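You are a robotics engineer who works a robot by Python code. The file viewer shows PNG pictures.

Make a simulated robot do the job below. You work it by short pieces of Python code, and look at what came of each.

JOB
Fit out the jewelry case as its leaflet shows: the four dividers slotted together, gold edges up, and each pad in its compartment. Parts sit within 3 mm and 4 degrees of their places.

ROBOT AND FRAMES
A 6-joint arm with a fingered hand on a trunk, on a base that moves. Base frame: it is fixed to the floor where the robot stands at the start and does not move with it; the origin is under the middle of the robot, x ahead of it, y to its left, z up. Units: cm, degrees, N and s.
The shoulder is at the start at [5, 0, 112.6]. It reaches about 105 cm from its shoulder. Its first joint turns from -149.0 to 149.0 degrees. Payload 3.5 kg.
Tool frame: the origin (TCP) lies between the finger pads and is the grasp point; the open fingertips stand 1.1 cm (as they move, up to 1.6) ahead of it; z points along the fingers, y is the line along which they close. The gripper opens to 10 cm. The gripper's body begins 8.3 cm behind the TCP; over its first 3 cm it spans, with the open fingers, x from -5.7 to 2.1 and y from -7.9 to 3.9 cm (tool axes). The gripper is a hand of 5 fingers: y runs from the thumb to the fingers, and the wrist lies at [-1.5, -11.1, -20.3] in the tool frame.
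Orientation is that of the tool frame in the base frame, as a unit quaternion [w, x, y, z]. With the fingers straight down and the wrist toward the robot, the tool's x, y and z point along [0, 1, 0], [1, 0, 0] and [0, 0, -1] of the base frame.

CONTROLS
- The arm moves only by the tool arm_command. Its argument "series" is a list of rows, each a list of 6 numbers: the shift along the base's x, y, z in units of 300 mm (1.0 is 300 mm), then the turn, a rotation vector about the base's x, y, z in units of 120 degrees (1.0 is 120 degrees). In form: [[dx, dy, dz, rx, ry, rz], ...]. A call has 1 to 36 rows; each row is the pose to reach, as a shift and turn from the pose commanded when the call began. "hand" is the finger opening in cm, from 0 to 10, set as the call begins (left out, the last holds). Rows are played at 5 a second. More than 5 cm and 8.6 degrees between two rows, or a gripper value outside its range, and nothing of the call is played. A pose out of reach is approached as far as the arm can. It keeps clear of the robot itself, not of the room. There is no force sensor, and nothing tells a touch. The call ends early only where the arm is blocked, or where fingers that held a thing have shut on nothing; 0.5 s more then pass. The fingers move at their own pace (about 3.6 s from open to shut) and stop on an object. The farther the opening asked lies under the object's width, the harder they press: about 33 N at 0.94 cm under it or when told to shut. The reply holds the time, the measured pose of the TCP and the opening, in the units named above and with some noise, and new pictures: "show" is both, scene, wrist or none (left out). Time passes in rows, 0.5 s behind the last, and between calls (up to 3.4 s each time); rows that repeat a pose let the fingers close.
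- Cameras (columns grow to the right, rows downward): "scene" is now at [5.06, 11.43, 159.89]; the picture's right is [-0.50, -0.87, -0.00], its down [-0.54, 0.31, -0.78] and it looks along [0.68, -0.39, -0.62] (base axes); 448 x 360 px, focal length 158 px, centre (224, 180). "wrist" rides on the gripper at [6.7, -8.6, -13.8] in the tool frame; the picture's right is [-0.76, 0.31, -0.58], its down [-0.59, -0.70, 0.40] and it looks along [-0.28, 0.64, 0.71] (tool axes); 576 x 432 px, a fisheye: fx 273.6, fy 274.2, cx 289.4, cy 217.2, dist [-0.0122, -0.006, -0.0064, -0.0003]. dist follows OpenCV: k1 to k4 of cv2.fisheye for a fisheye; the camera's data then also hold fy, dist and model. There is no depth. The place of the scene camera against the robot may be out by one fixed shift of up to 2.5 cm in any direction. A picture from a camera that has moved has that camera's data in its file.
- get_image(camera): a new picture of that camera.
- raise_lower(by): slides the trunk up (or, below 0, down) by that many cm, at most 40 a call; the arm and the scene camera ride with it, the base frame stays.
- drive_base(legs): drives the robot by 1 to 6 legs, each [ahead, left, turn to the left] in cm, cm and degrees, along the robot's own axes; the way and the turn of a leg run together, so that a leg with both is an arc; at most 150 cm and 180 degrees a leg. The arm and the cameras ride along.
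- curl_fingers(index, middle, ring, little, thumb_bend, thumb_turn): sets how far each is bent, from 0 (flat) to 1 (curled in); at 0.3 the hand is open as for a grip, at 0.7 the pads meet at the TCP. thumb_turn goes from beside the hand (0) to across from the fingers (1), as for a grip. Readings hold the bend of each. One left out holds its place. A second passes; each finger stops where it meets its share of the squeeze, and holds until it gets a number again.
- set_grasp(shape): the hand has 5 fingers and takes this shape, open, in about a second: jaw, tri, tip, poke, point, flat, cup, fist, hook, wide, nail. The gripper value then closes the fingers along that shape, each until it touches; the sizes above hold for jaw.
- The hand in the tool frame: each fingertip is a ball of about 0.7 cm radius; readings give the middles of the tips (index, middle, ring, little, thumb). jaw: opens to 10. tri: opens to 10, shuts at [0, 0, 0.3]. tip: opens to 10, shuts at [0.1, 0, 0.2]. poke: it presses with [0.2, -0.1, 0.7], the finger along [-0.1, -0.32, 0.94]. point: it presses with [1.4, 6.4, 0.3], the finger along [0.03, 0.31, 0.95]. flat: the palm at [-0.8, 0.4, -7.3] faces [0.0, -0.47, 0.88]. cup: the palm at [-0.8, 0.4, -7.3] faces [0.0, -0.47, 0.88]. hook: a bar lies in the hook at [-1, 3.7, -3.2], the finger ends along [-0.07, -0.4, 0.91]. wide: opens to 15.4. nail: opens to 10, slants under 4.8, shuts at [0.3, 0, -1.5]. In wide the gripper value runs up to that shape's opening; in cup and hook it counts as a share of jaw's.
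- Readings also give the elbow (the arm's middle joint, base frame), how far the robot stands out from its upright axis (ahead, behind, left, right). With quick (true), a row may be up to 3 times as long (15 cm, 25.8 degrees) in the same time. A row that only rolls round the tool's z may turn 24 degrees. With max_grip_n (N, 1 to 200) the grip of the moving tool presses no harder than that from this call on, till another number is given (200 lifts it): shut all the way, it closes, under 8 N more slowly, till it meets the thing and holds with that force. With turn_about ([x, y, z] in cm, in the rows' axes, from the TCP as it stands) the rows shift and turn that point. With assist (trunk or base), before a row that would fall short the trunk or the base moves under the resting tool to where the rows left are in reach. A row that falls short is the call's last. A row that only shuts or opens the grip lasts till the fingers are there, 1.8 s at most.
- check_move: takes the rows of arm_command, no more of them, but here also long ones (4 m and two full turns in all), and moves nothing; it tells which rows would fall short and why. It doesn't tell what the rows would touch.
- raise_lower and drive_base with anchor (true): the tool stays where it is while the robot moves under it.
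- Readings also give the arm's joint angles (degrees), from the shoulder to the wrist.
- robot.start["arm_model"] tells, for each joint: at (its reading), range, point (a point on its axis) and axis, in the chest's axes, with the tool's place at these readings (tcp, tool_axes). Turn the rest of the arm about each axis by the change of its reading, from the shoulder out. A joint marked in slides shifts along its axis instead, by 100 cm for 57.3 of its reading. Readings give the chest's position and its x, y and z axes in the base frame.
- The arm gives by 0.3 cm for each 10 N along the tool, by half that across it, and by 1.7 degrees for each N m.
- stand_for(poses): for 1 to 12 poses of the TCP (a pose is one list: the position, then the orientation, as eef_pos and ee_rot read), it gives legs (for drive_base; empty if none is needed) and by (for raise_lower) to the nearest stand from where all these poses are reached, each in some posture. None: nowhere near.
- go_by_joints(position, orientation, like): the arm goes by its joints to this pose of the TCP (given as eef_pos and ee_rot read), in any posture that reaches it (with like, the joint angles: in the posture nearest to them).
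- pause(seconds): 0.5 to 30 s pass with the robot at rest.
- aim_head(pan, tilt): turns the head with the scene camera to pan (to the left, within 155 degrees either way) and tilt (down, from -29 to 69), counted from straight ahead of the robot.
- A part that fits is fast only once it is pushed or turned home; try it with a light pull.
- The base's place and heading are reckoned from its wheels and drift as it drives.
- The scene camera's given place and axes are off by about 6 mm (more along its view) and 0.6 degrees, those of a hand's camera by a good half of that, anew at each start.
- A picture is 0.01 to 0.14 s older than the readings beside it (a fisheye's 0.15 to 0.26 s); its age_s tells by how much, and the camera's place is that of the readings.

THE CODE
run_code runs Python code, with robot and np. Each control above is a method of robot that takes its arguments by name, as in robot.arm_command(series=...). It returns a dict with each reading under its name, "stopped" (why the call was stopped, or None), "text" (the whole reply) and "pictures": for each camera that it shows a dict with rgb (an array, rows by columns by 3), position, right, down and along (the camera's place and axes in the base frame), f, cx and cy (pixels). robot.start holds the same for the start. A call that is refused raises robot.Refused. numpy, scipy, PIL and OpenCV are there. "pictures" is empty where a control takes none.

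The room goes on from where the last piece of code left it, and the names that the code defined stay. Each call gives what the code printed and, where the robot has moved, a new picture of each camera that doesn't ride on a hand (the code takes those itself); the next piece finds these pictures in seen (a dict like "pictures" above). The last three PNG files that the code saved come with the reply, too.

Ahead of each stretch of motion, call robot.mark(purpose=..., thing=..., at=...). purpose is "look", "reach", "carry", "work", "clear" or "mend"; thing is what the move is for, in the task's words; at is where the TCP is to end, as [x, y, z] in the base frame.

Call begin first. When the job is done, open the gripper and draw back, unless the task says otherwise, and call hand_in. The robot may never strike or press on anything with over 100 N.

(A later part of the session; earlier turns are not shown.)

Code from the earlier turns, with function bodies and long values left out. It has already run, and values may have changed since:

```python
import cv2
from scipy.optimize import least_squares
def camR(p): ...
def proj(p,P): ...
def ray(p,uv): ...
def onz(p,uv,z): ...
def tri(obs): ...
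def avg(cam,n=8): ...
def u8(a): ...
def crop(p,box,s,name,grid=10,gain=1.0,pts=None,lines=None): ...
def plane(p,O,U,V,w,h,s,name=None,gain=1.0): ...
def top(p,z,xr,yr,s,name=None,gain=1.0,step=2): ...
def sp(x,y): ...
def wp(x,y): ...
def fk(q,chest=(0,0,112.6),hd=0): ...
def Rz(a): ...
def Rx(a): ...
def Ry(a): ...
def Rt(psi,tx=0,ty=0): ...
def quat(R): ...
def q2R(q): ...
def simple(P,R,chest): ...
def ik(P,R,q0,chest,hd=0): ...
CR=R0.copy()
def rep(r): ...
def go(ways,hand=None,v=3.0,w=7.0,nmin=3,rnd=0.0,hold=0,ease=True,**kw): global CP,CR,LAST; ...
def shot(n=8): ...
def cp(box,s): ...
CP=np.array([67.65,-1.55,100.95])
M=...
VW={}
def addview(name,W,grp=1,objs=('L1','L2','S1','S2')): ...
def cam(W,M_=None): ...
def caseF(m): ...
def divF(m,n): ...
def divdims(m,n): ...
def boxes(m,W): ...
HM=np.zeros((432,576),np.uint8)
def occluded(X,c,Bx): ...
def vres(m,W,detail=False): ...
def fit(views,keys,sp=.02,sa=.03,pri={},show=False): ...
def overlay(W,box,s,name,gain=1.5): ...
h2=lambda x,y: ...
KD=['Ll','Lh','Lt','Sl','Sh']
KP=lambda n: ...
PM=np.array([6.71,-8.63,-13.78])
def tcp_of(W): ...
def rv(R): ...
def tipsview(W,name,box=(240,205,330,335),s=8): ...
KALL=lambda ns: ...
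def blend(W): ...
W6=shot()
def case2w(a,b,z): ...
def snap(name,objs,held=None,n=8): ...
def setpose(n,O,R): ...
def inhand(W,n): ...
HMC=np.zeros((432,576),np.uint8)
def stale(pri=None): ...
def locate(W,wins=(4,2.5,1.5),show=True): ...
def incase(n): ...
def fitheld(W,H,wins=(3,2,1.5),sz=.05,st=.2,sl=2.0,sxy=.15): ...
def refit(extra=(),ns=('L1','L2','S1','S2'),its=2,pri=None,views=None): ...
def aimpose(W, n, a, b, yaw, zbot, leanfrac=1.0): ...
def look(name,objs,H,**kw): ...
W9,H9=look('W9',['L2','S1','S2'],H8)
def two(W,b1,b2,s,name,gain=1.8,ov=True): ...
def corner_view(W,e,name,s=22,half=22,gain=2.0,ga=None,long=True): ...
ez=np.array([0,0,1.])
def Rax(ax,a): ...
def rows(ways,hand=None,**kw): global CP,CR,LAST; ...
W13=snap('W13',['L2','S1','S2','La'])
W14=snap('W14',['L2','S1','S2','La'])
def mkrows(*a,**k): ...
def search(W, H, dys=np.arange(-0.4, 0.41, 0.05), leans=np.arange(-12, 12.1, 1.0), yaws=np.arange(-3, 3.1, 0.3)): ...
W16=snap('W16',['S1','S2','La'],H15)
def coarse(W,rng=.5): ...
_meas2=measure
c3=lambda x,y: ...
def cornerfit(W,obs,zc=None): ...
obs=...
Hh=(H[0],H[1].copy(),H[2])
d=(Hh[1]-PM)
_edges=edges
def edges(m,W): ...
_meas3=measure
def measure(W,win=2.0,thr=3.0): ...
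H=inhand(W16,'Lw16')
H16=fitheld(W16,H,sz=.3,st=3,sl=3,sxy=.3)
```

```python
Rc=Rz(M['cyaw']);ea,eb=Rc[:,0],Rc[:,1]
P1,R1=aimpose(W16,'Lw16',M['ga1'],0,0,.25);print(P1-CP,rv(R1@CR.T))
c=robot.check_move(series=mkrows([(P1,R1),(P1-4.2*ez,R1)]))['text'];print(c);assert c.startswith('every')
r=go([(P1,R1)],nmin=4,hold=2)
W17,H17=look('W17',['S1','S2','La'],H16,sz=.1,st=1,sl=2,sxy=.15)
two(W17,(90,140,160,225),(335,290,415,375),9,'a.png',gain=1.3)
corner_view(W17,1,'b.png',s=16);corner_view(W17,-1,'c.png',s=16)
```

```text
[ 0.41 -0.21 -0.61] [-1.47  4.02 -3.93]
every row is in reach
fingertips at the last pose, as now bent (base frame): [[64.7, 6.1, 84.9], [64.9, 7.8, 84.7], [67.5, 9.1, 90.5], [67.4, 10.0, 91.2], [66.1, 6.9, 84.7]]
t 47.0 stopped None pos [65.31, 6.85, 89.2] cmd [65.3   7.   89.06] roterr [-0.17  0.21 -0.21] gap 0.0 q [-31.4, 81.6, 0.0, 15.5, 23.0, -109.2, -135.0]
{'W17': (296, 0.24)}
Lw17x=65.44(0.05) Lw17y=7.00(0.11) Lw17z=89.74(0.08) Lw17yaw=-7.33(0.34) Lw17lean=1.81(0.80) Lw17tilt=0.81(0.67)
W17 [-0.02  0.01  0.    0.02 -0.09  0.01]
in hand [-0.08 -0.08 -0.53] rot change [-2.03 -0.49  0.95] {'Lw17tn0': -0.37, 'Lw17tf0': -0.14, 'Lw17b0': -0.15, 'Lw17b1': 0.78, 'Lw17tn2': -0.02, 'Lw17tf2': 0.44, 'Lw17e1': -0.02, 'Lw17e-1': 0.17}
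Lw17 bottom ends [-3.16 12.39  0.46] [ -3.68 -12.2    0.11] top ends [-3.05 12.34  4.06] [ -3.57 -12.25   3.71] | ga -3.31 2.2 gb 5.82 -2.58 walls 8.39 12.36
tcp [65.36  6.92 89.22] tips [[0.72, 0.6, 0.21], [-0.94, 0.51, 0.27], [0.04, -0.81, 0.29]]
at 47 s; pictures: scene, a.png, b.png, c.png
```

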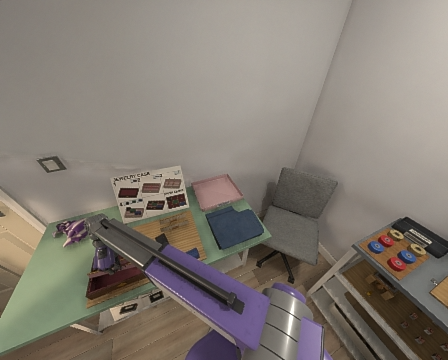

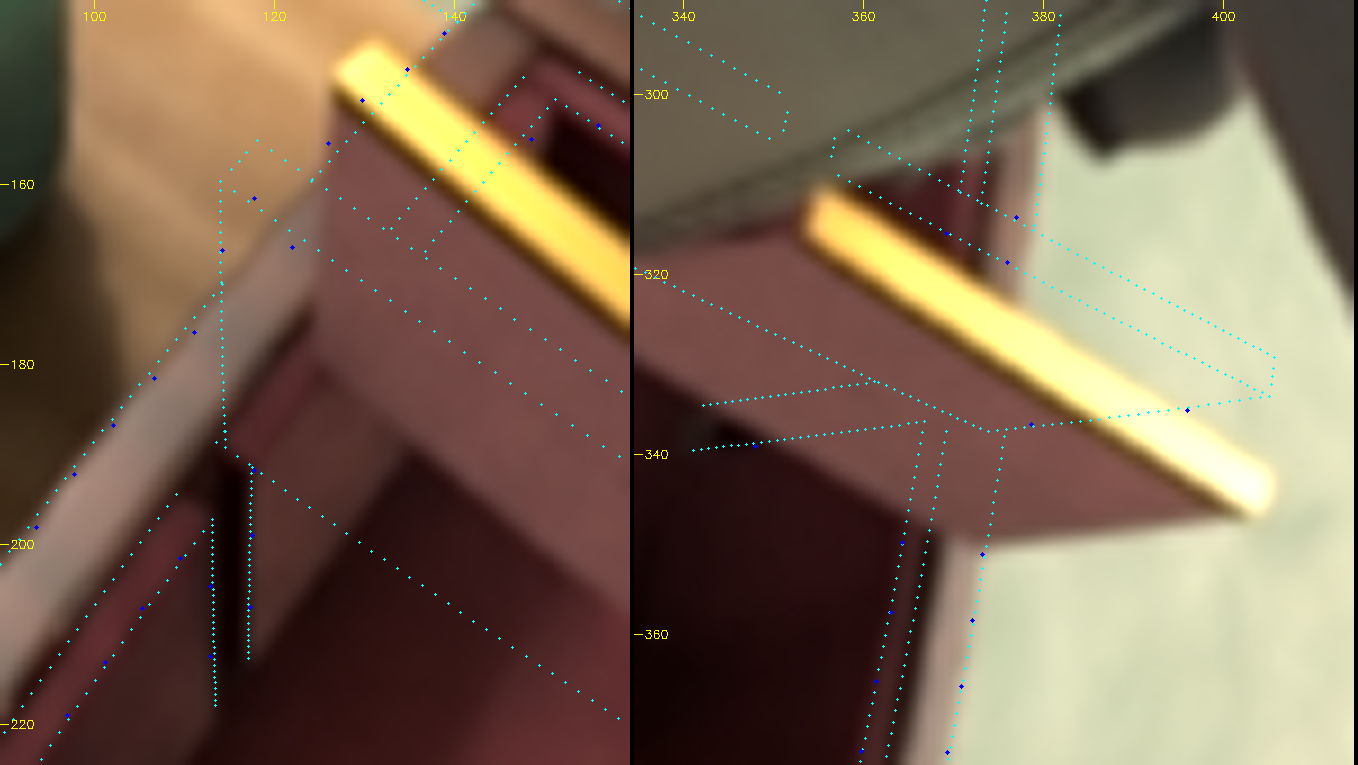

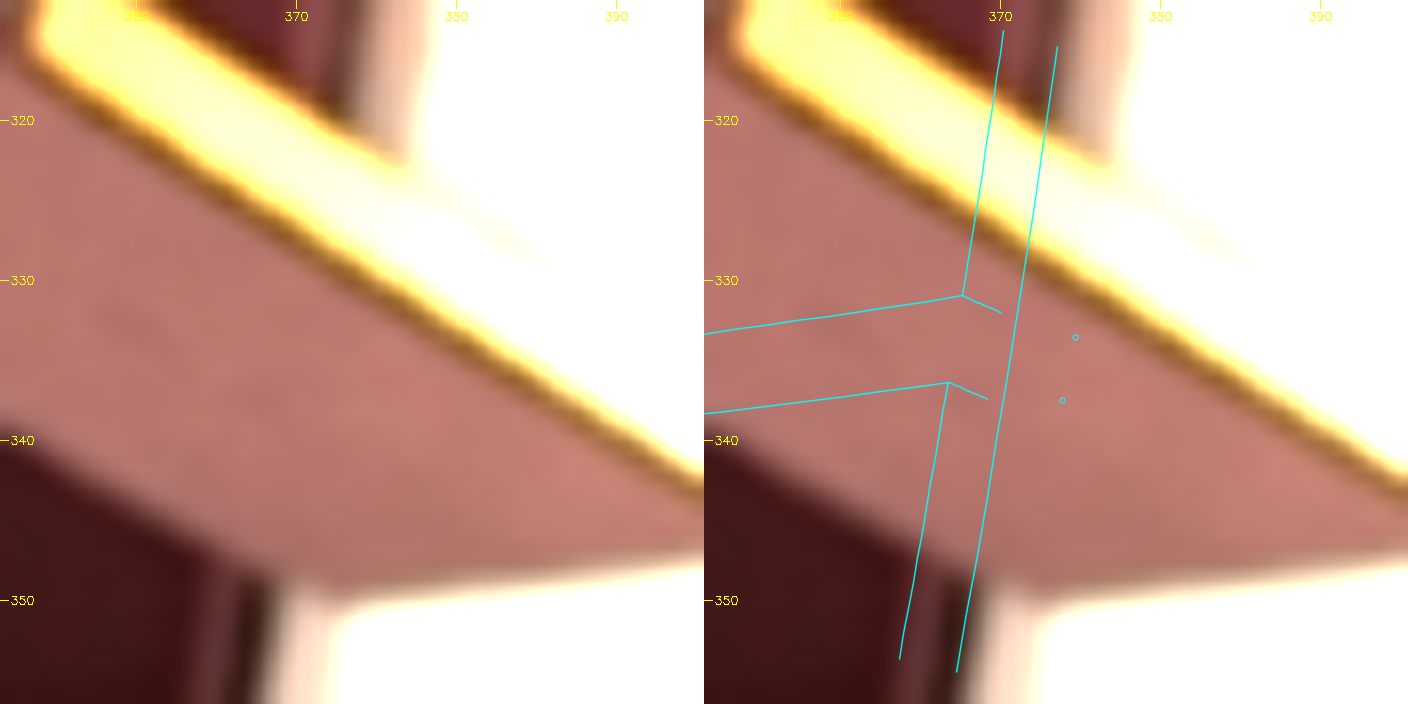

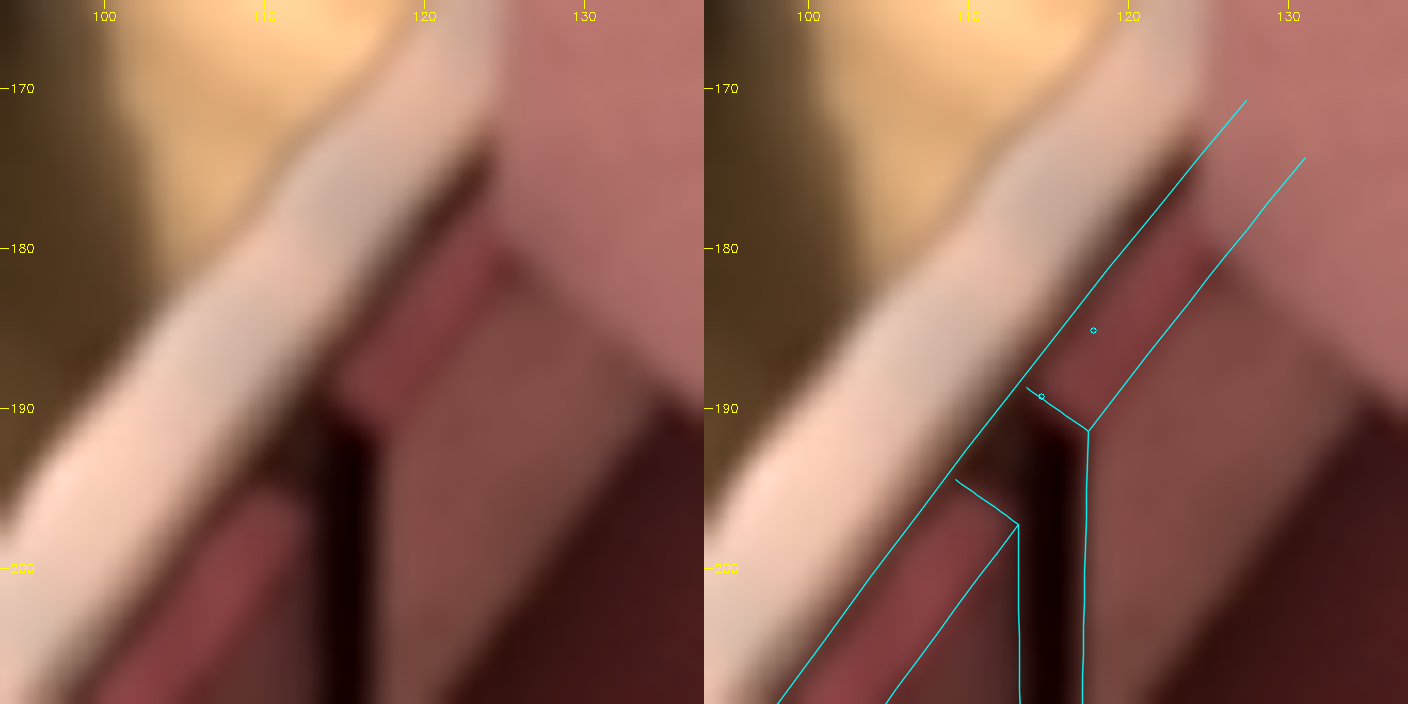

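```python
def track(W,H,**kw):
    # robust: coarse search over yaw/lean/offset, then along the length, then edge fit
    Hs=search(W,H,dys=np.arange(-.3,.31,.05),leans=np.arange(-8,8.1,1.),yaws=np.arange(-10,10.1,.3))
    n=W['held'];p,R=tcp_of(W);q=cam(W);best=[]
    for dx in np.arange(-.5,.51,.05):
        setpose(n,p+R@(Hs[1]+[dx,0,0]),R@Hs[2]);E=edges(M,W);sc=0
        for k in (n+'e1',n+'e-1'):
            uv=proj(q,np.linspace(E[k][0],E[k][1],12));d=uv[-1]-uv[0];d/=np.linalg.norm(d);nn=np.array([-d[1],d[0]])
            if uv[:,0].mean()>280: continue
            s=lambda a:cv2.remap(W['rgb'],a[None,:,0].astype(np.float32),a[None,:,1].astype(np.float32),cv2.INTER_LINEAR)
            sc+=np.sqrt(np.linalg.norm(s(uv+.8*nn)-s(uv-.8*nn),axis=2)).mean()
        best.append((sc,dx))
    dx=max(best)[1];k=dict(sz=.15,st=2,sl=3,sxy=.2);k.update(kw)
    return fitheld(W,(Hs[0],Hs[1]+[dx,0,0],Hs[2]),wins=(2,3,2,1.5),**k)
H17=track(W17,H16);incase('Lw17')
for i in range(2):
    LAST=robot.pause(seconds=.5);print(LAST['t'],LAST['fingertips'],LAST['bend'],LAST['finger_gap'])
W18=snap('W18',['S1','S2','La'],H17);W18['HM']=HMC;locate(W18,show=False);H18=track(W18,H17);incase('Lw18')
overlay(W18,(90,120,420,370),4,'a.png',1.3);crop(W18,(230,200,340,320),8,'b.png',gain=2)
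```

```text
search [ 7.32 -1.    6.2  -0.  ]
{'W17': (361, 0.2)}
Lw17x=65.41(0.02) Lw17y=6.88(0.03) Lw17z=89.72(0.03) Lw17yaw=-13.44(0.11) Lw17lean=0.71(0.25) Lw17tilt=2.06(0.20)
W17 [-0.02  0.01  0.    0.02 -0.09  0.01]
in hand [ 0.05 -0.07 -0.5 ] rot change [-0.06 -1.66  0.95] {'Lw17tn0': 0.1, 'Lw17tf0': -0.09, 'Lw17b0': 0.02, 'Lw17b1': 0.01, 'Lw17tn2': 0.12, 'Lw17tf2': -0.1, 'Lw17b2': 0.08, 'Lw17e1': 0.1, 'Lw17e-1': -0.13, 'Lw17x0': 0.28, 'Lw17x1': -0.13, 'Lw17x2': -0.05}
Lw17 bottom ends [-1.79 12.24  0.7 ] [ -4.93 -12.14  -0.18] top ends [-1.76 12.11  4.3 ] [ -4.9  -12.27   3.42] | ga -3.31 2.2 gb 5.82 -2.58 walls 8.39 12.36
47.5 [[0.99, 0.57, 0.18], [-0.97, 0.58, 0.19], [-2.28, -1.89, -5.49], [-3.17, -1.74, -6.4], [0.13, -0.82, 0.32]] [0.7, 0.71, 1.0, 1.0, 0.7, 1.0] 0.0
48.0 [[1.12, 0.5, 0.18], [-0.69, 0.51, 0.29], [-2.28, -1.89, -5.49], [-3.17, -1.74, -6.4], [0.13, -0.82, 0.32]] [0.7, 0.71, 1.0, 1.0, 0.7, 1.0] 0.0
search [ 7.76 -3.   -0.7  -0.05]
{'W18': (362, 0.21)}
Lw18x=65.47(0.02) Lw18y=6.92(0.03) Lw18z=89.76(0.03) Lw18yaw=-13.74(0.11) Lw18lean=3.76(0.25) Lw18tilt=3.32(0.19)
W18 [ 0.01  0.04 -0.01  0.03 -0.15 -0.21]
in hand [ 0.17 -0.15 -0.52] rot change [ 0.   -1.26  0.59] {'Lw18tn0': 0.14, 'Lw18tf0': -0.17, 'Lw18b0': -0.0, 'Lw18b1': 0.05, 'Lw18tn2': 0.04, 'Lw18tf2': -0.07, 'Lw18b2': 0.06, 'Lw18e1': 0.05, 'Lw18e-1': -0.47, 'Lw18x0': 0.19, 'Lw18x1': 0.04, 'Lw18x2': -0.04}
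Lw18 bottom ends [-1.86 12.37  1.02] [ -5.11 -11.97  -0.4 ] top ends [-1.65 12.13  4.61] [ -4.91 -12.21   3.19] | ga -3.31 2.2 gb 5.82 -2.58 walls 8.39 12.36
at 48 s; pictures: scene, a.png, b.png
```

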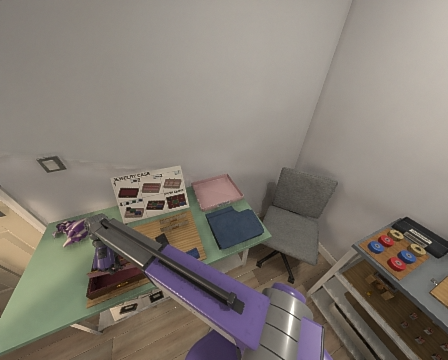

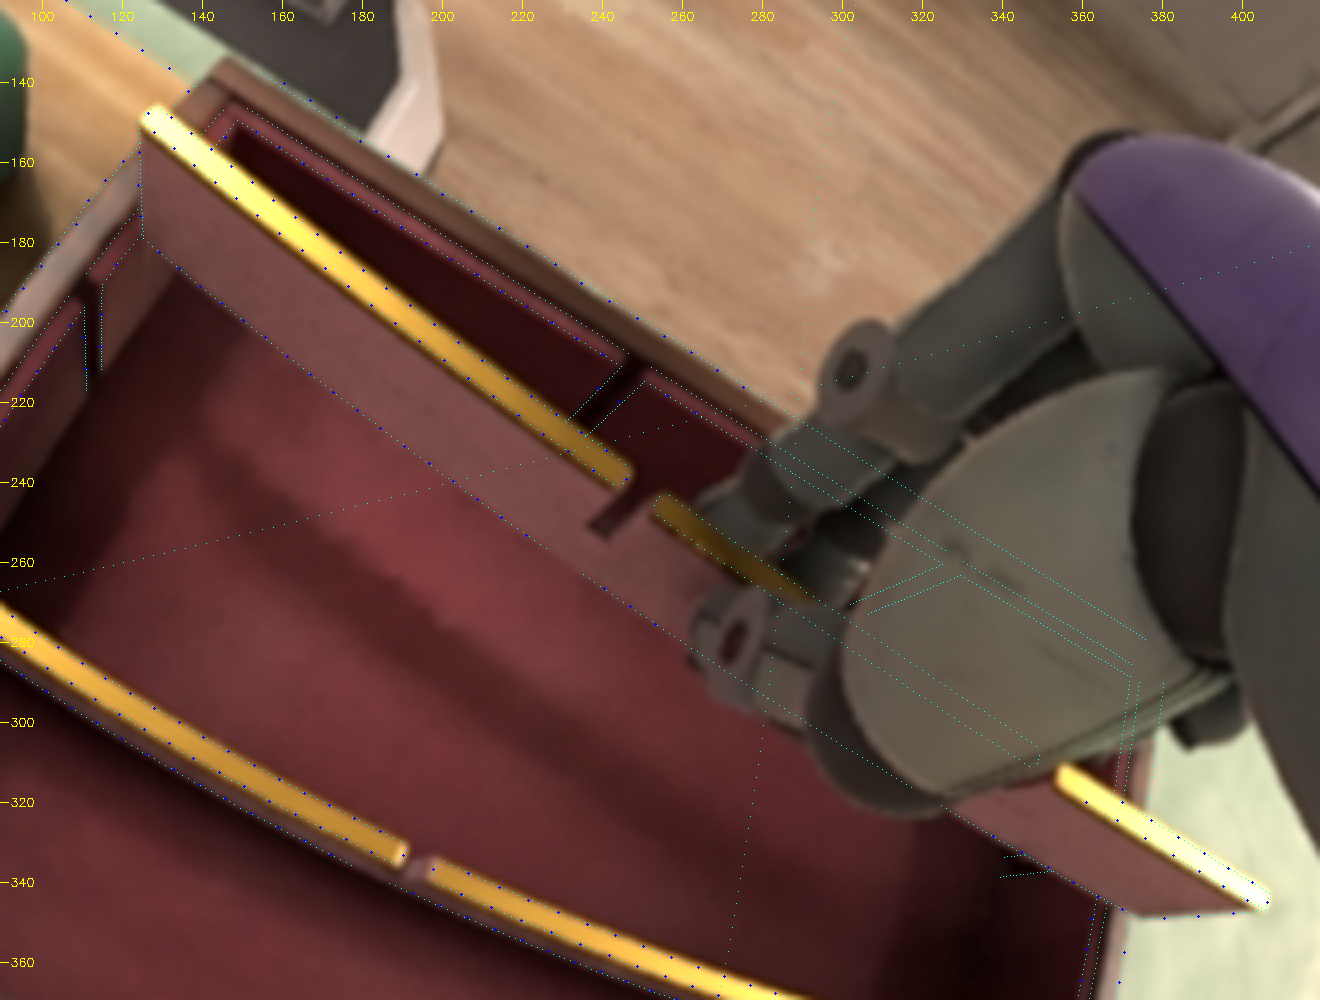

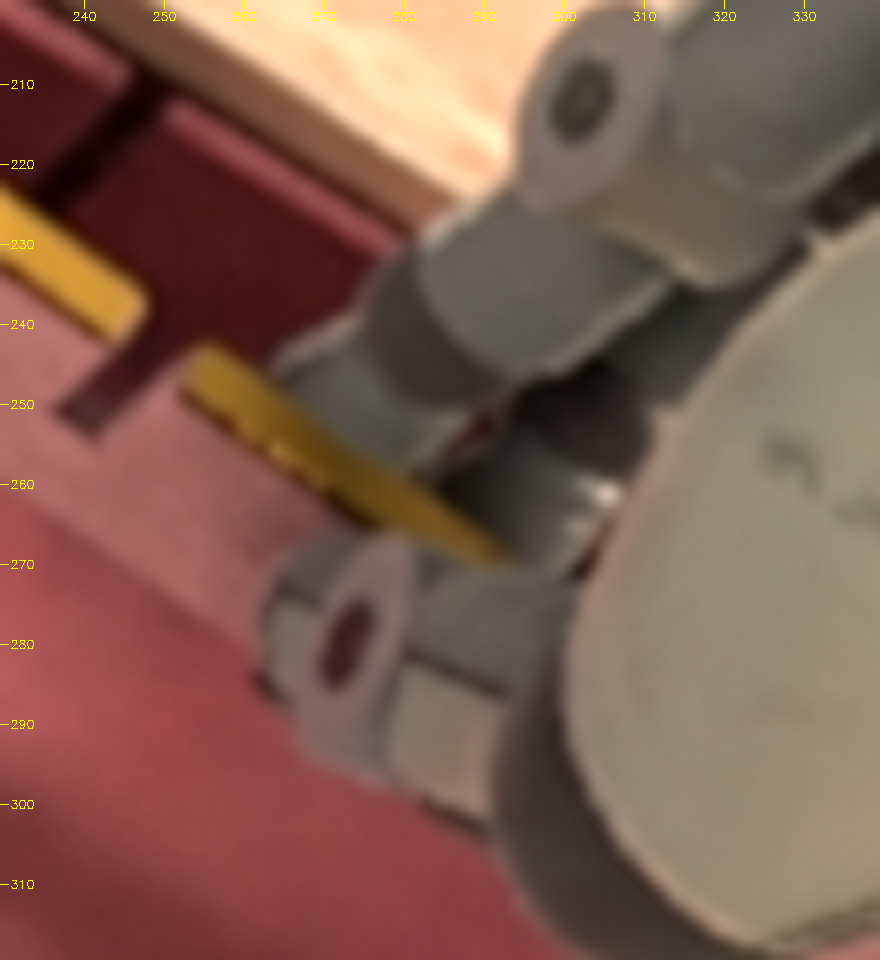

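```python
P1,R1=aimpose(W18,'Lw18',M['ga1'],0,0,.45,leanfrac=.7);print(P1-CP,rv(R1@CR.T))
r=go([(CP+.3*ez,Rax(ea,2.5)@CR),(P1,R1)],nmin=5,hold=2,max_grip_n=10);print(r['fingertips'],r['bend'])
W19=snap('W19',['S1','S2','La'],H18);W19['HM']=HMC;locate(W19,show=False);H19=track(W19,H18);incase('Lw19')
LAST=robot.pause(seconds=.5);print(LAST['t'],LAST['fingertips'],LAST['bend'],LAST['finger_gap'])
W20=snap('W20',['S1','S2','La'],H19);W20['HM']=HMC;locate(W20,show=False);H20=track(W20,H19);incase('Lw20')
overlay(W20,(90,120,420,370),4,'a.png',1.3)
```

```text
[ 0.05 -0.02  0.14] [-3.73 -2.02  7.54]
t 49.5 stopped None pos [65.43, 6.82, 89.4] cmd [65.35  6.98 89.2 ] roterr [-0.07 -0.15  0.04] gap 0.0 q [-33.5, 82.0, 0.0, 15.8, 16.3, -111.2, -139.6]
[[0.98, 0.56, 0.21], [-0.86, 0.71, 0.37], [-2.28, -1.89, -5.49], [-3.17, -1.74, -6.4], [-0.04, -0.79, 0.32]] [0.7, 0.7, 1.0, 1.0, 0.7, 1.0]
search [ 6.36  8.   -4.    0.05]
{'W19': (361, 0.21)}
Lw19x=65.41(0.02) Lw19y=6.92(0.03) Lw19z=89.89(0.03) Lw19yaw=0.21(0.09) Lw19lean=-6.19(0.27) Lw19tilt=-2.97(0.19)
W19 [-0.02  0.09  0.02  0.01 -0.06 -0.23]
in hand [ 0.07  0.03 -0.48] rot change [-0.26  2.87 -1.69] {'Lw19tn0': 0.1, 'Lw19tf0': -0.08, 'Lw19b0': -0.03, 'Lw19b1': 0.07, 'Lw19tn2': -0.1, 'Lw19tf2': -0.08, 'Lw19b2': 0.23, 'Lw19e1': 0.01, 'Lw19e-1': -0.23, 'Lw19x0': 0.58, 'Lw19x1': -0.01, 'Lw19x2': 0.37, 'Lw19x3': -0.06}
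Lw19 bottom ends [-4.28 12.02 -0.18] [ -1.58 -12.39   1.09] top ends [-4.69 12.16  3.39] [ -1.98 -12.25   4.67] | ga -3.31 2.2 gb 5.82 -2.58 walls 8.39 12.36
50.0 [[0.98, 0.56, 0.21], [-0.86, 0.71, 0.37], [-2.28, -1.89, -5.49], [-3.17, -1.74, -6.4], [-0.04, -0.79, 0.32]] [0.7, 0.7, 1.0, 1.0, 0.7, 1.0] 0.0
search [ 6.96  0.   -0.7  -0.  ]
{'W20': (364, 0.21)}
Lw20x=65.40(0.02) Lw20y=6.96(0.03) Lw20z=89.85(0.03) Lw20yaw=0.96(0.09) Lw20lean=-5.97(0.26) Lw20tilt=-2.88(0.19)
W20 [-0.03  0.1  -0.03  0.   -0.06 -0.23]
in hand [ 0.07  0.01 -0.48] rot change [-0.15 -0.13 -0.06] {'Lw20tn0': 0.08, 'Lw20tf0': -0.06, 'Lw20b0': -0.02, 'Lw20b1': 0.1, 'Lw20tn2': -0.17, 'Lw20tf2': 0.06, 'Lw20b2': 0.2, 'Lw20e1': -0.04, 'Lw20e-1': -0.13, 'Lw20x0': 0.34, 'Lw20x1': 0.08, 'Lw20x2': 0.18, 'Lw20x3': -0.21}
Lw20 bottom ends [-4.47 12.05 -0.21] [ -1.44 -12.33   1.03] top ends [-4.86 12.18  3.37] [ -1.83 -12.2    4.6 ] | ga -3.31 2.2 gb 5.82 -2.58 walls 8.39 12.36
at 50 s; pictures: scene, a.png
```

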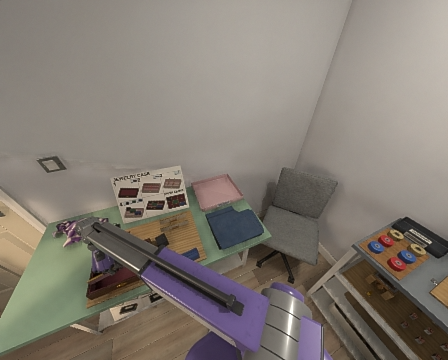

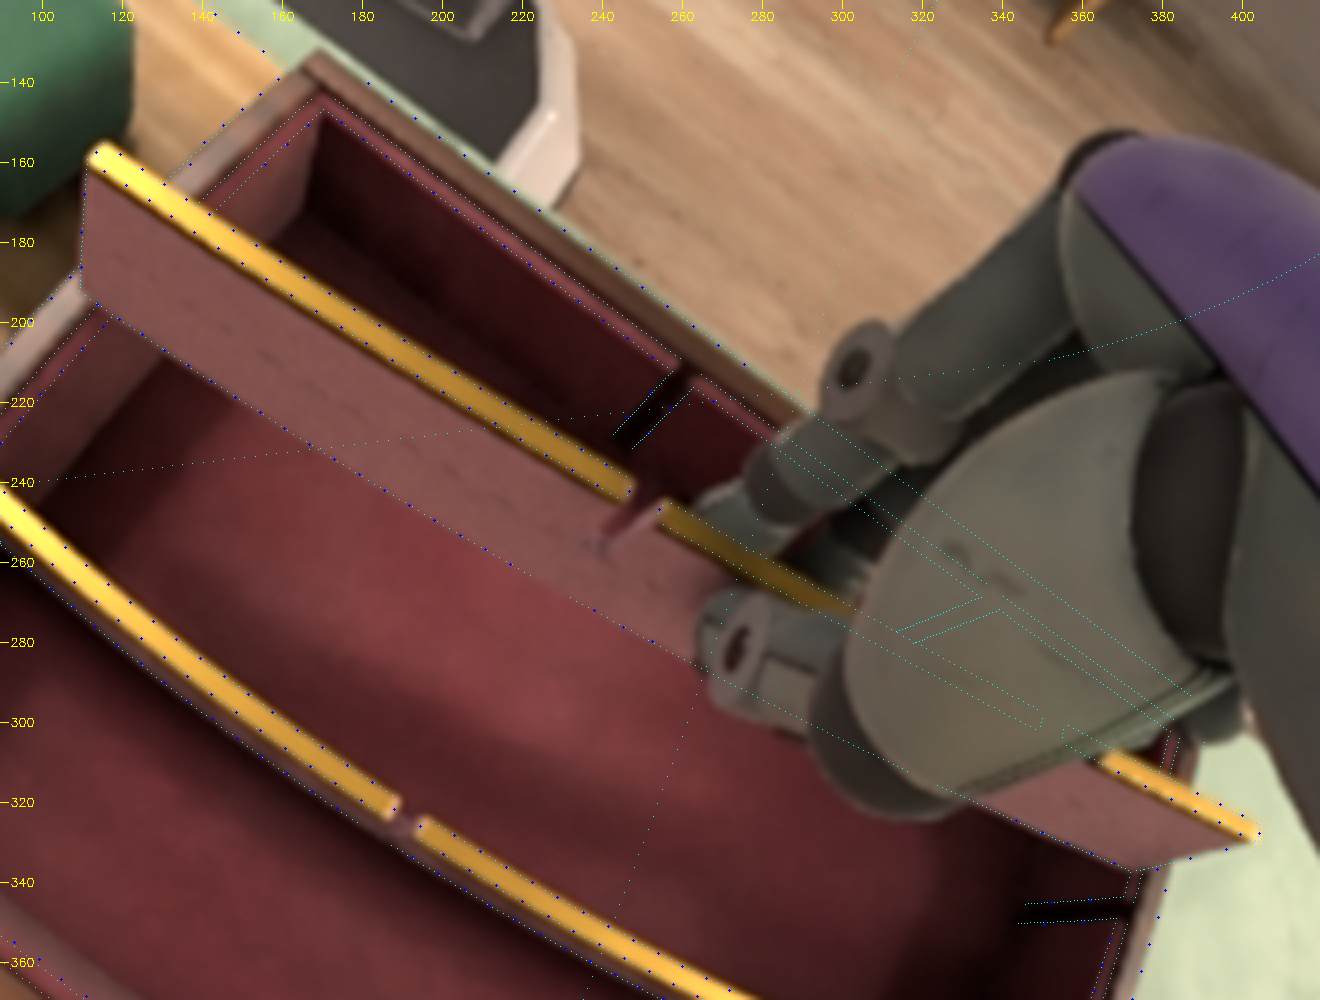

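```python
robot.mark(purpose='mend',thing='far long divider',at=[65.2,7.0,89.3])
P1,R1=aimpose(W20,'Lw20',M['ga1'],0,0,.4,leanfrac=.7);print(P1-CP,rv(R1@CR.T))
ways=[(CP+.15*ez,Rax(ea,2.5)@CR),(P1,R1)]
c=robot.check_move(series=mkrows(ways+[(P1-4.2*ez,R1)]))['text'];print(c);assert c.startswith('every')
r=go(ways,nmin=6,hold=2);print(r['fingertips'],r['bend'])
def look2(name,objs,H,**kw):
    W=snap(name,objs,H);W['HM']=HMC;locate(W,show=False);h=track(W,H,**kw);incase(W['held']);return W,h
W21,H21=look2('W21',['S1','S2','La'],H20)
overlay(W21,(90,120,420,370),4,'a.png',1.3)
```

```text
[-0.1   0.04  0.01] [ 3.07  4.05 -7.18]
every row is in reach
fingertips at the last pose, as now bent (base frame): [[64.5, 6.0, 85.0], [64.7, 7.8, 84.7], [67.6, 9.1, 90.5], [67.6, 10.1, 91.3], [66.0, 6.8, 84.9]]
t 51.6 stopped None pos [65.36, 6.94, 89.56] cmd [65.24  7.02 89.21] roterr [-0.05  0.09  0.28] gap 0.0 q [-31.3, 81.5, 0.0, 16.0, 23.6, -111.3, -135.1]
[[1.01, 0.48, 0.25], [-0.9, 0.59, 0.34], [-2.28, -1.89, -5.49], [-3.17, -1.74, -6.4], [-0.04, -0.79, 0.32]] [0.71, 0.7, 1.0, 1.0, 0.7, 1.0]
search [ 7.03  0.    0.8  -0.05]
{'W21': (367, 0.24)}
Lw21x=65.44(0.02) Lw21y=7.05(0.03) Lw21z=89.92(0.03) Lw21yaw=-6.85(0.10) Lw21lean=-1.27(0.26) Lw21tilt=0.65(0.19)
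W21 [-0.08  0.11 -0.05 -0.03 -0.4  -0.04]
in hand [ 0.1  -0.04 -0.51] rot change [-0.59 -0.57  0.36] {'Lw21tn0': 0.1, 'Lw21tf0': -0.12, 'Lw21b0': 0.0, 'Lw21b1': -0.05, 'Lw21tn2': 0.06, 'Lw21tf2': -0.11, 'Lw21b2': 0.14, 'Lw21e1': 0.06, 'Lw21e-1': -0.15, 'Lw21x0': 0.82, 'Lw21x1': -0.03, 'Lw21x2': -0.01}
Lw21 bottom ends [-3.08 12.42  0.6 ] [ -3.4  -12.17   0.33] top ends [-3.16 12.38  4.2 ] [ -3.48 -12.21   3.92] | ga -3.31 2.2 gb 5.82 -2.58 walls 8.39 12.36
at 52 s; pictures: scene, a.png
```

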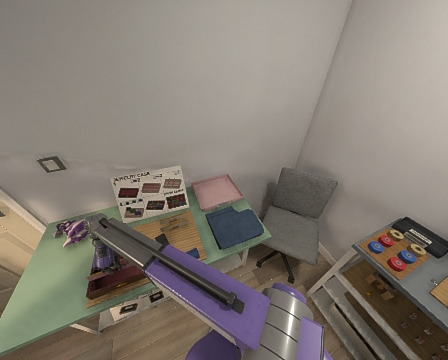

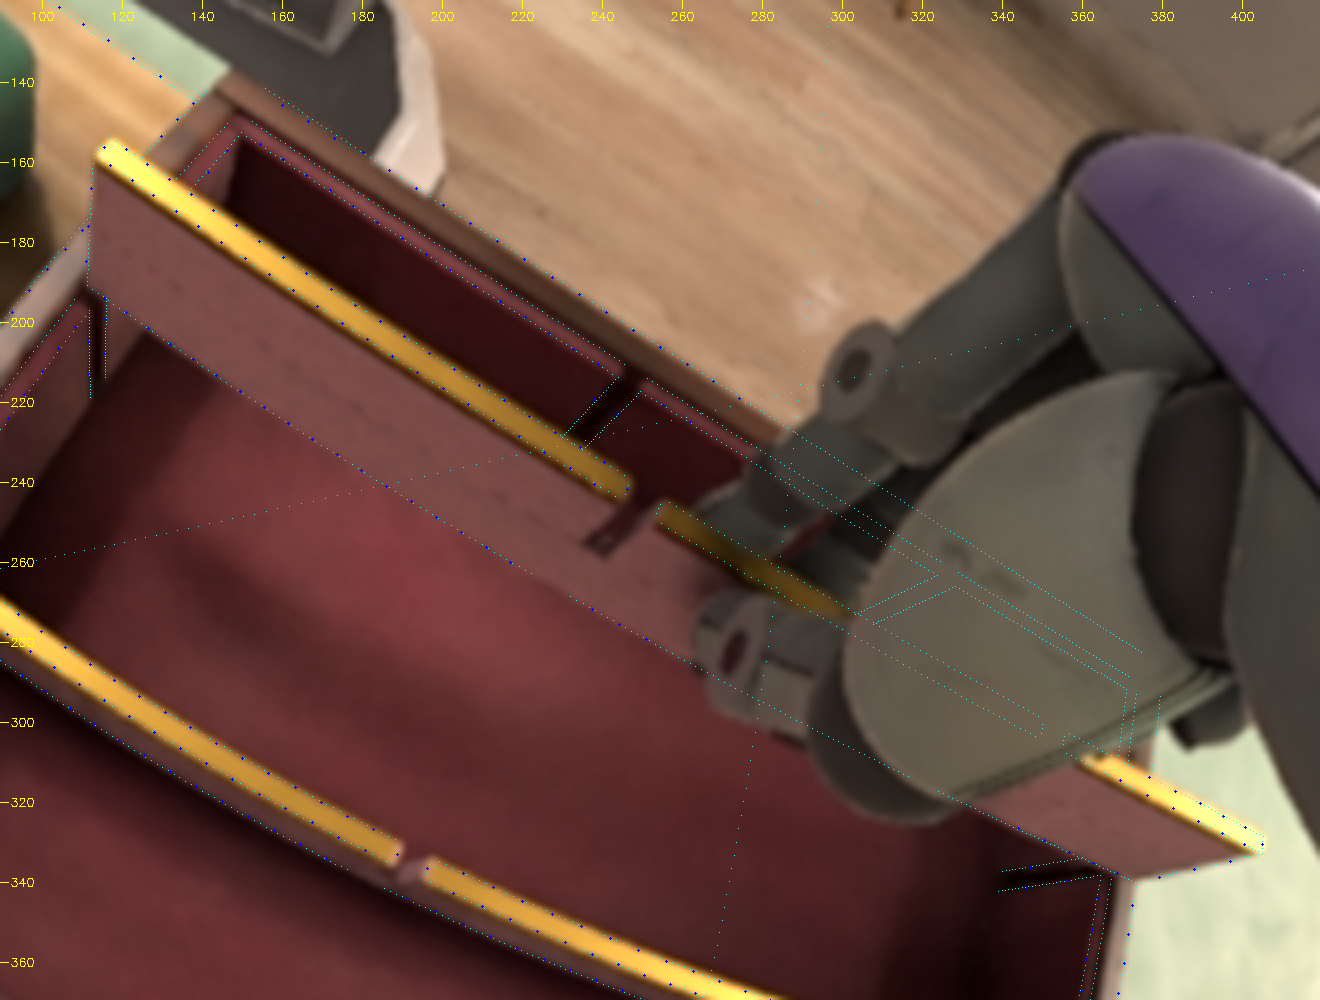

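```python
LAST=robot.pause(seconds=.5);print(LAST['fingertips'])
W22,H22=look2('W22',['S1','S2','La'],H21)
print({k:v for k,v in vres(M,W22,True).items() if k[:2]!='Lw'})
corner_view(W22,1,'b.png',s=16);corner_view(W22,-1,'c.png',s=16)
P1,R1=aimpose(W22,'Lw22',M['ga1'],0,0,.15,leanfrac=.0);print(P1-CP,rv(R1@CR.T))
```

```text
[[1.01, 0.48, 0.25], [-0.9, 0.59, 0.34], [-2.28, -1.89, -5.49], [-3.17, -1.74, -6.4], [-0.04, -0.79, 0.32]]
search [ 7.11  0.   -0.1  -0.  ]
{'W22': (369, 0.2)}
Lw22x=65.46(0.02) Lw22y=7.04(0.03) Lw22z=89.92(0.03) Lw22yaw=-6.94(0.10) Lw22lean=-1.08(0.26) Lw22tilt=0.61(0.19)
W22 [-0.02  0.09 -0.06 -0.05 -0.19 -0.19]
in hand [ 0.1  -0.04 -0.51] rot change [ 0.01 -0.    0.1 ] {'Lw22tn0': 0.11, 'Lw22tf0': -0.11, 'Lw22b0': 0.01, 'Lw22b1': 0.01, 'Lw22tn2': 0.06, 'Lw22tf2': -0.12, 'Lw22b2': 0.14, 'Lw22e1': 0.07, 'Lw22e-1': -0.12, 'Lw22x0': 0.82, 'Lw22x1': -0.04, 'Lw22x2': 0.01}
Lw22 bottom ends [-3.05 12.41  0.59] [ -3.41 -12.18   0.33] top ends [-3.12 12.37  4.19] [ -3.48 -12.22   3.93] | ga -3.31 2.2 gb 5.82 -2.58 walls 8.39 12.36
{'rimA1': (14, 1.03), 'rimB1': (11, 0.11), 'linA10': (21, 0.42), 'linA11': (4, 0.87), 'linB11': (6, 0.1), 'linB12': (4, 0.42), 'grB11': (1, -0.0), 'grB12': (3, 0.17), 'grB14': (3, 0.08), 'rimA-1': (18, -0.23), 'rimB-1': (25, 0.06), 'linA-10': (15, 0.11), 'linB-10': (2, 0.36), 'linA-11': (2, 0.14), 'linB-11': (9, -0.32), 'linB-12': (11, -0.19), 'grA-11': (1, -0.49), 'grB-11': (2, -0.19), 'grA-12': (1, -0.11), 'grB-12': (2, -0.3), 'bdFront': (11, 0.4), 'Latn0': (18, 0.01), 'Latf0': (18, -0.24), 'Lab0': (15, 0.04), 'Latn1': (14, 0.09), 'Latf1': (13, -0.2), 'Lab1': (12, 0.17), 'Latn2': (7, 0.08), 'Latf2': (7, -0.09), 'Lab2': (7, 0.15), 'Lax2': (1, 0.16), 'Lax3': (1, 0.05), 'Lax4': (1, -0.23), 'Lax5': (1, 0.49)}
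[-0.09 -0.07 -0.31] [-0.6   0.07  0.82]
at 52 s; pictures: scene, b.png, c.png
```

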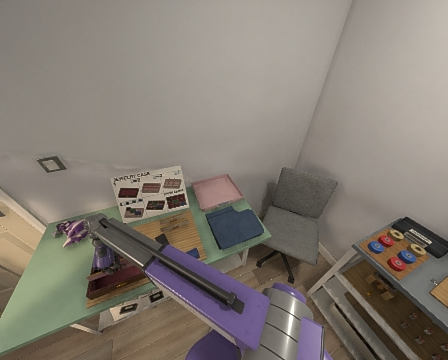

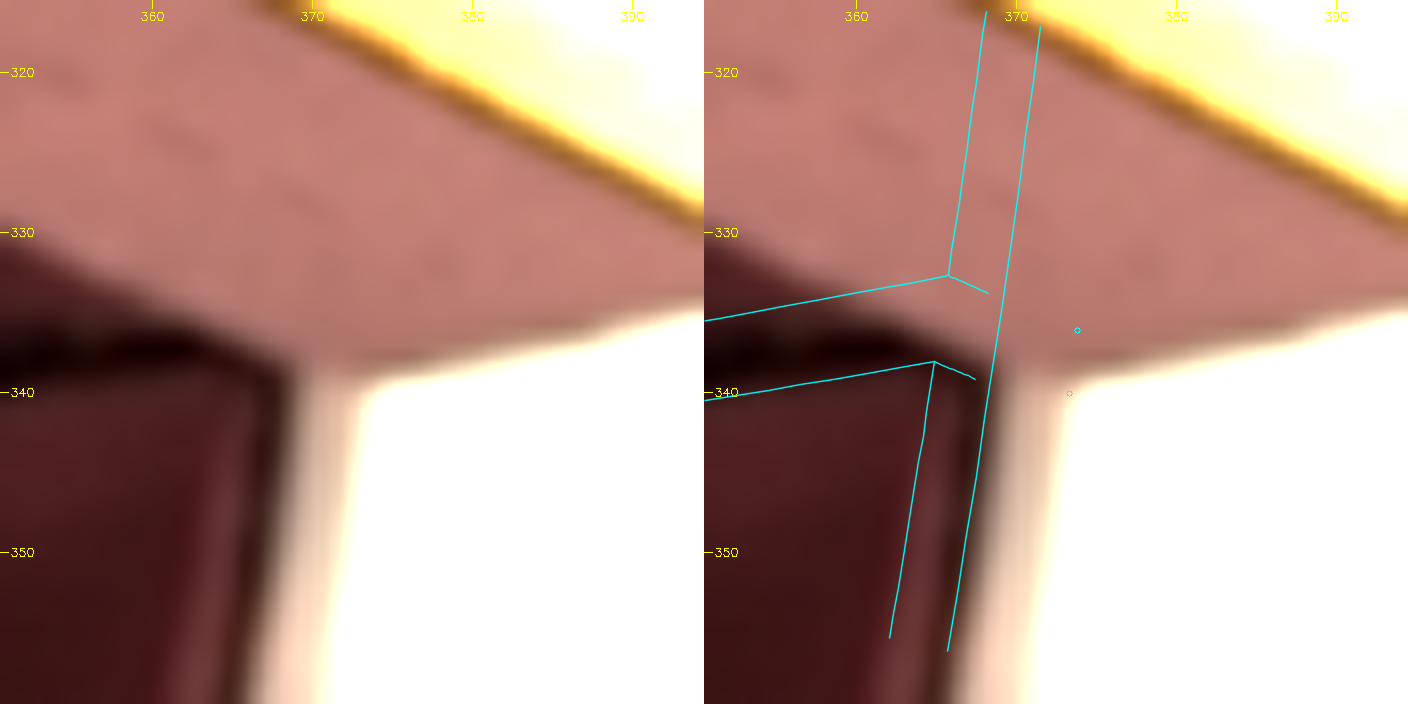

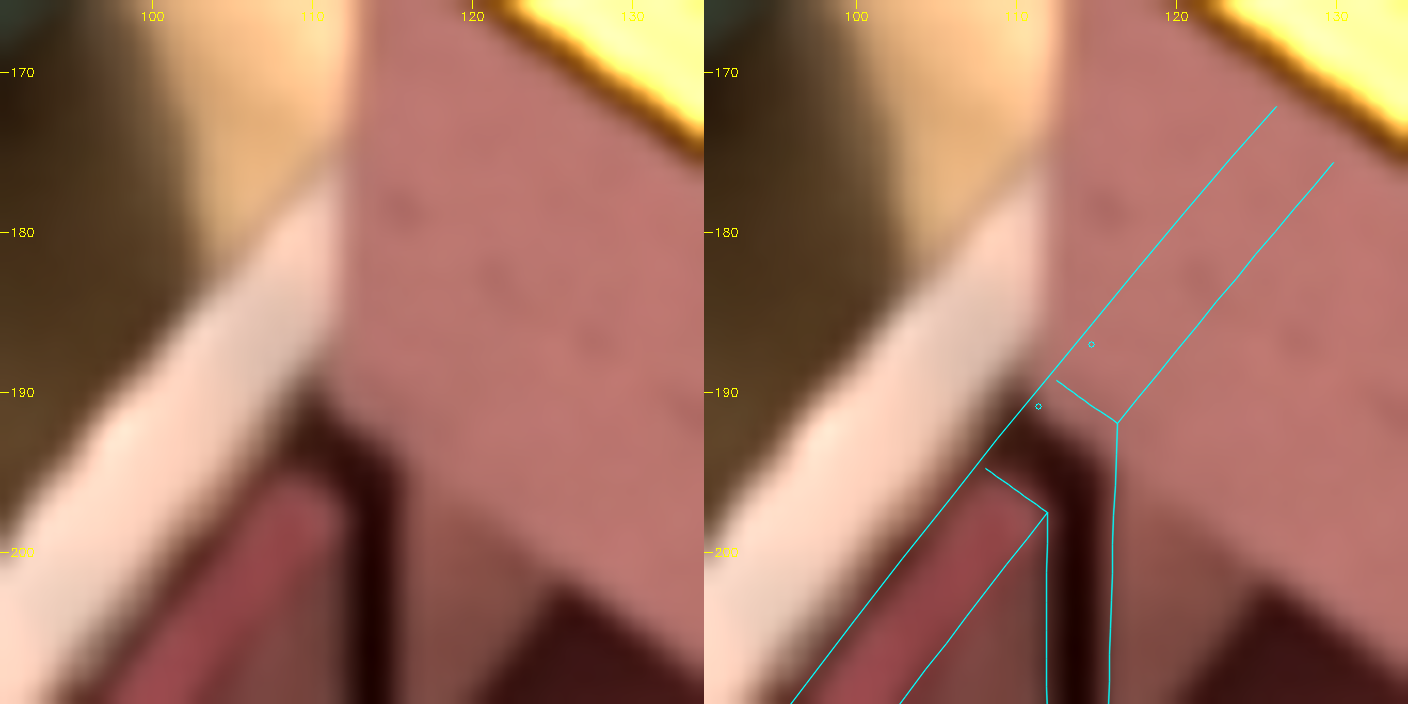

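```python
robot.mark(purpose='carry',thing='far long divider',at=[65.2,7.0,85.1])
r=go([(P1+.015*ea,Rz(.07)@R1)],nmin=3,hold=3);print(r['fingertips'])
W23,H23=look2('W23',['S1','S2','La'],H22)
corner_view(W23,1,'b.png',s=16);corner_view(W23,-1,'c.png',s=16)
P1,R1=aimpose(W23,'Lw23',M['ga1'],0,0,.1,leanfrac=.0);print(P1-CP,rv(R1@CR.T))
```

```text
t 53.4 stopped None pos [65.23, 6.78, 88.93] cmd [65.17  6.94 88.9 ] roterr [-0.01  0.   -0.04] gap 0.0 q [-31.5, 81.2, 0.0, 16.0, 22.8, -111.4, -135.3]
[[1.01, 0.48, 0.25], [-0.9, 0.59, 0.34], [-2.28, -1.89, -5.49], [-3.17, -1.74, -6.4], [-0.04, -0.79, 0.32]]
search [ 7.14  0.   -0.1  -0.  ]
{'W23': (369, 0.23)}
Lw23x=65.36(0.02) Lw23y=6.92(0.02) Lw23z=89.54(0.03) Lw23yaw=-6.43(0.09) Lw23lean=-1.23(0.27) Lw23tilt=-0.04(0.17)
W23 [ 0.01  0.18  0.14 -0.01 -0.19 -0.15]
in hand [ 0.09 -0.05 -0.51] rot change [-0.03  0.01  0.09] {'Lw23tn0': 0.12, 'Lw23tf0': -0.12, 'Lw23b0': 0.02, 'Lw23b1': -0.04, 'Lw23tn2': 0.07, 'Lw23tf2': -0.18, 'Lw23b2': 0.14, 'Lw23e1': 0.06, 'Lw23e-1': -0.14, 'Lw23x0': 0.84, 'Lw23x1': -0.05, 'Lw23x2': -0.06, 'Lw23x3': 0.07}
Lw23 bottom ends [-3.23 12.25  0.07] [ -3.37 -12.35   0.09] top ends [-3.31 12.25  3.67] [ -3.45 -12.35   3.69] | ga -3.31 2.2 gb 5.82 -2.58 walls 8.39 12.36
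[0.   0.05 0.02] [ 0.04 -0.    0.32]
at 53 s; pictures: scene, b.png, c.png
```

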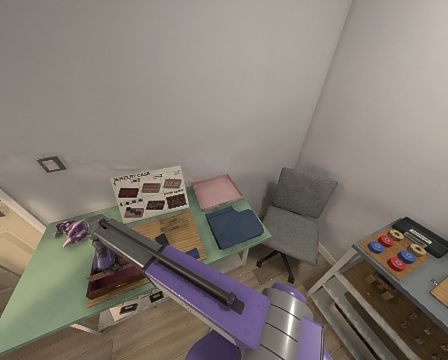

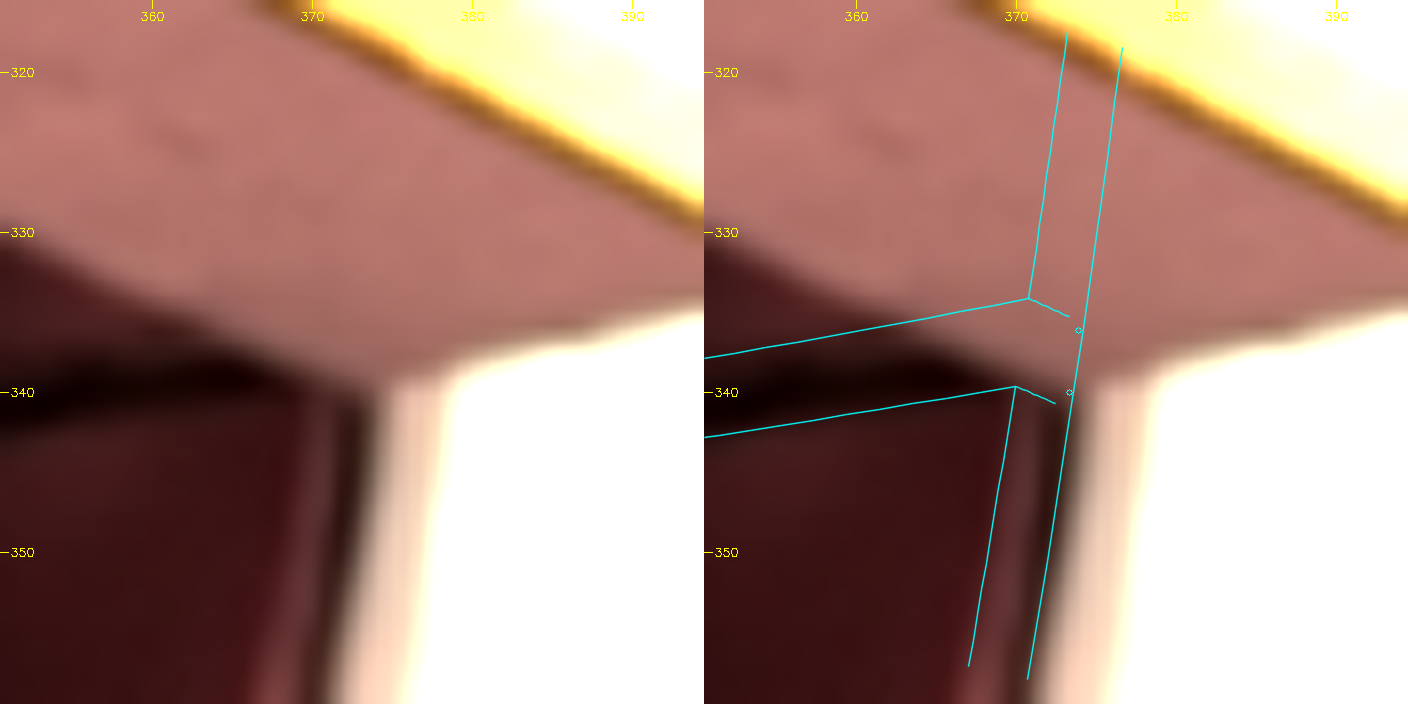

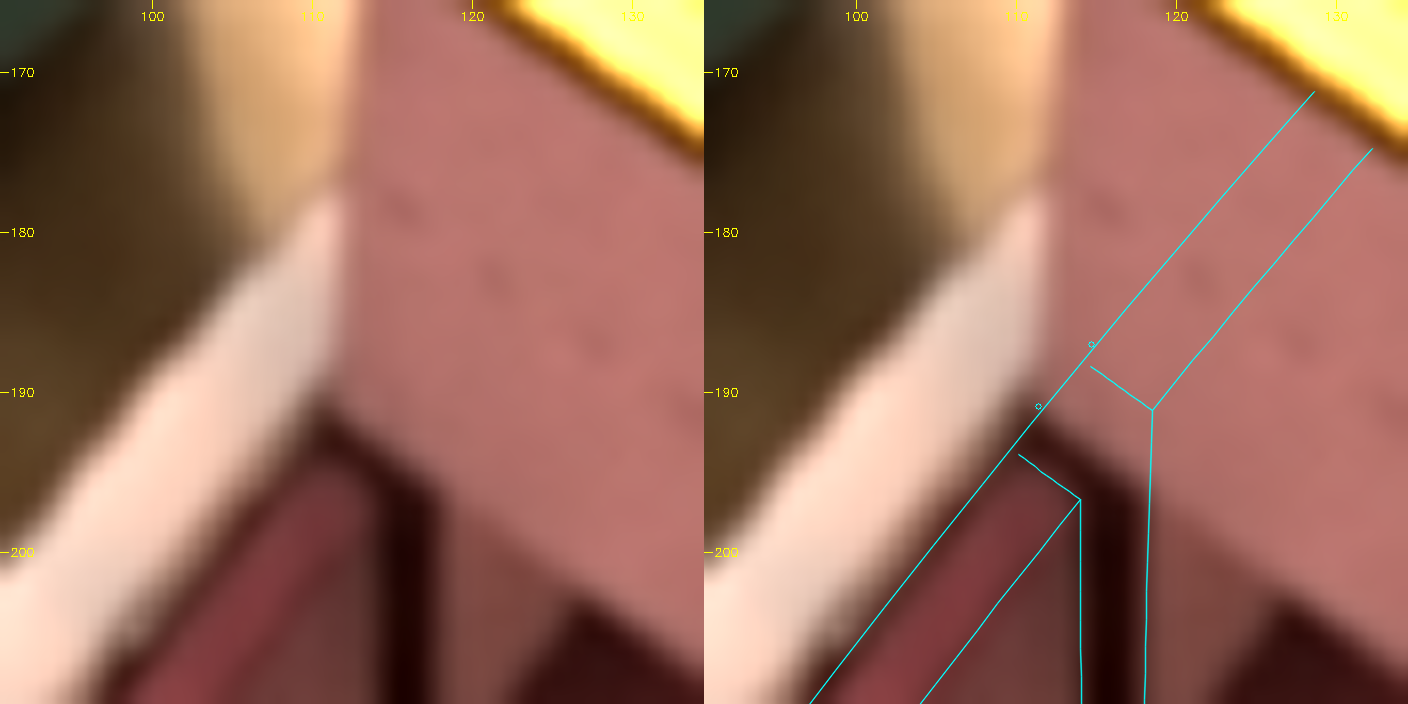

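```python
R1=Rz(.05)@R1
r=rows([(P1,R1),(P1-.1*ez,R1),(P1-.35*ez,R1),(P1-.65*ez,R1),(P1-.65*ez,R1),(P1-.65*ez,R1)]);print(r['fingertips'])
W24,H24=look2('W24',['S1','S2','La'],H23)
corner_view(W24,1,'b.png',s=16);corner_view(W24,-1,'c.png',s=16)
```

```text
t 55.0 stopped None pos [65.3, 6.93, 88.35] cmd [65.17  6.99 88.26] roterr [-0.21  0.03  0.16] gap 0.0 q [-31.6, 80.7, 0.0, 16.1, 22.5, -111.1, -135.9]
[[1.01, 0.48, 0.25], [-0.9, 0.59, 0.34], [-2.28, -1.89, -5.49], [-3.17, -1.74, -6.4], [-0.04, -0.79, 0.32]]
search [ 7.1  0.   0.5 -0. ]
{'W24': (365, 0.22)}
Lw24x=65.42(0.02) Lw24y=6.97(0.03) Lw24z=88.87(0.03) Lw24yaw=-6.21(0.11) Lw24lean=-1.03(0.29) Lw24tilt=-0.33(0.20)
W24 [ 0.    0.03  0.07 -0.03 -0.18 -0.18]
in hand [ 0.08 -0.03 -0.48] rot change [-0.18  0.2  -0.25] {'Lw24tn0': 0.12, 'Lw24tf0': -0.08, 'Lw24b0': 0.01, 'Lw24b1': 0.04, 'Lw24tn2': 0.1, 'Lw24tf2': -0.15, 'Lw24b2': 0.15, 'Lw24e1': 0.16, 'Lw24e-1': -0.13, 'Lw24x0': 0.37, 'Lw24x1': -0.15, 'Lw24x2': -0.01}
Lw24 bottom ends [-3.25 12.28 -0.66] [ -3.29 -12.32  -0.52] top ends [-3.31 12.3   2.94] [ -3.35 -12.29   3.08] | ga -3.31 2.2 gb 5.82 -2.58 walls 8.39 12.36
at 55 s; pictures: scene, b.png, c.png
```

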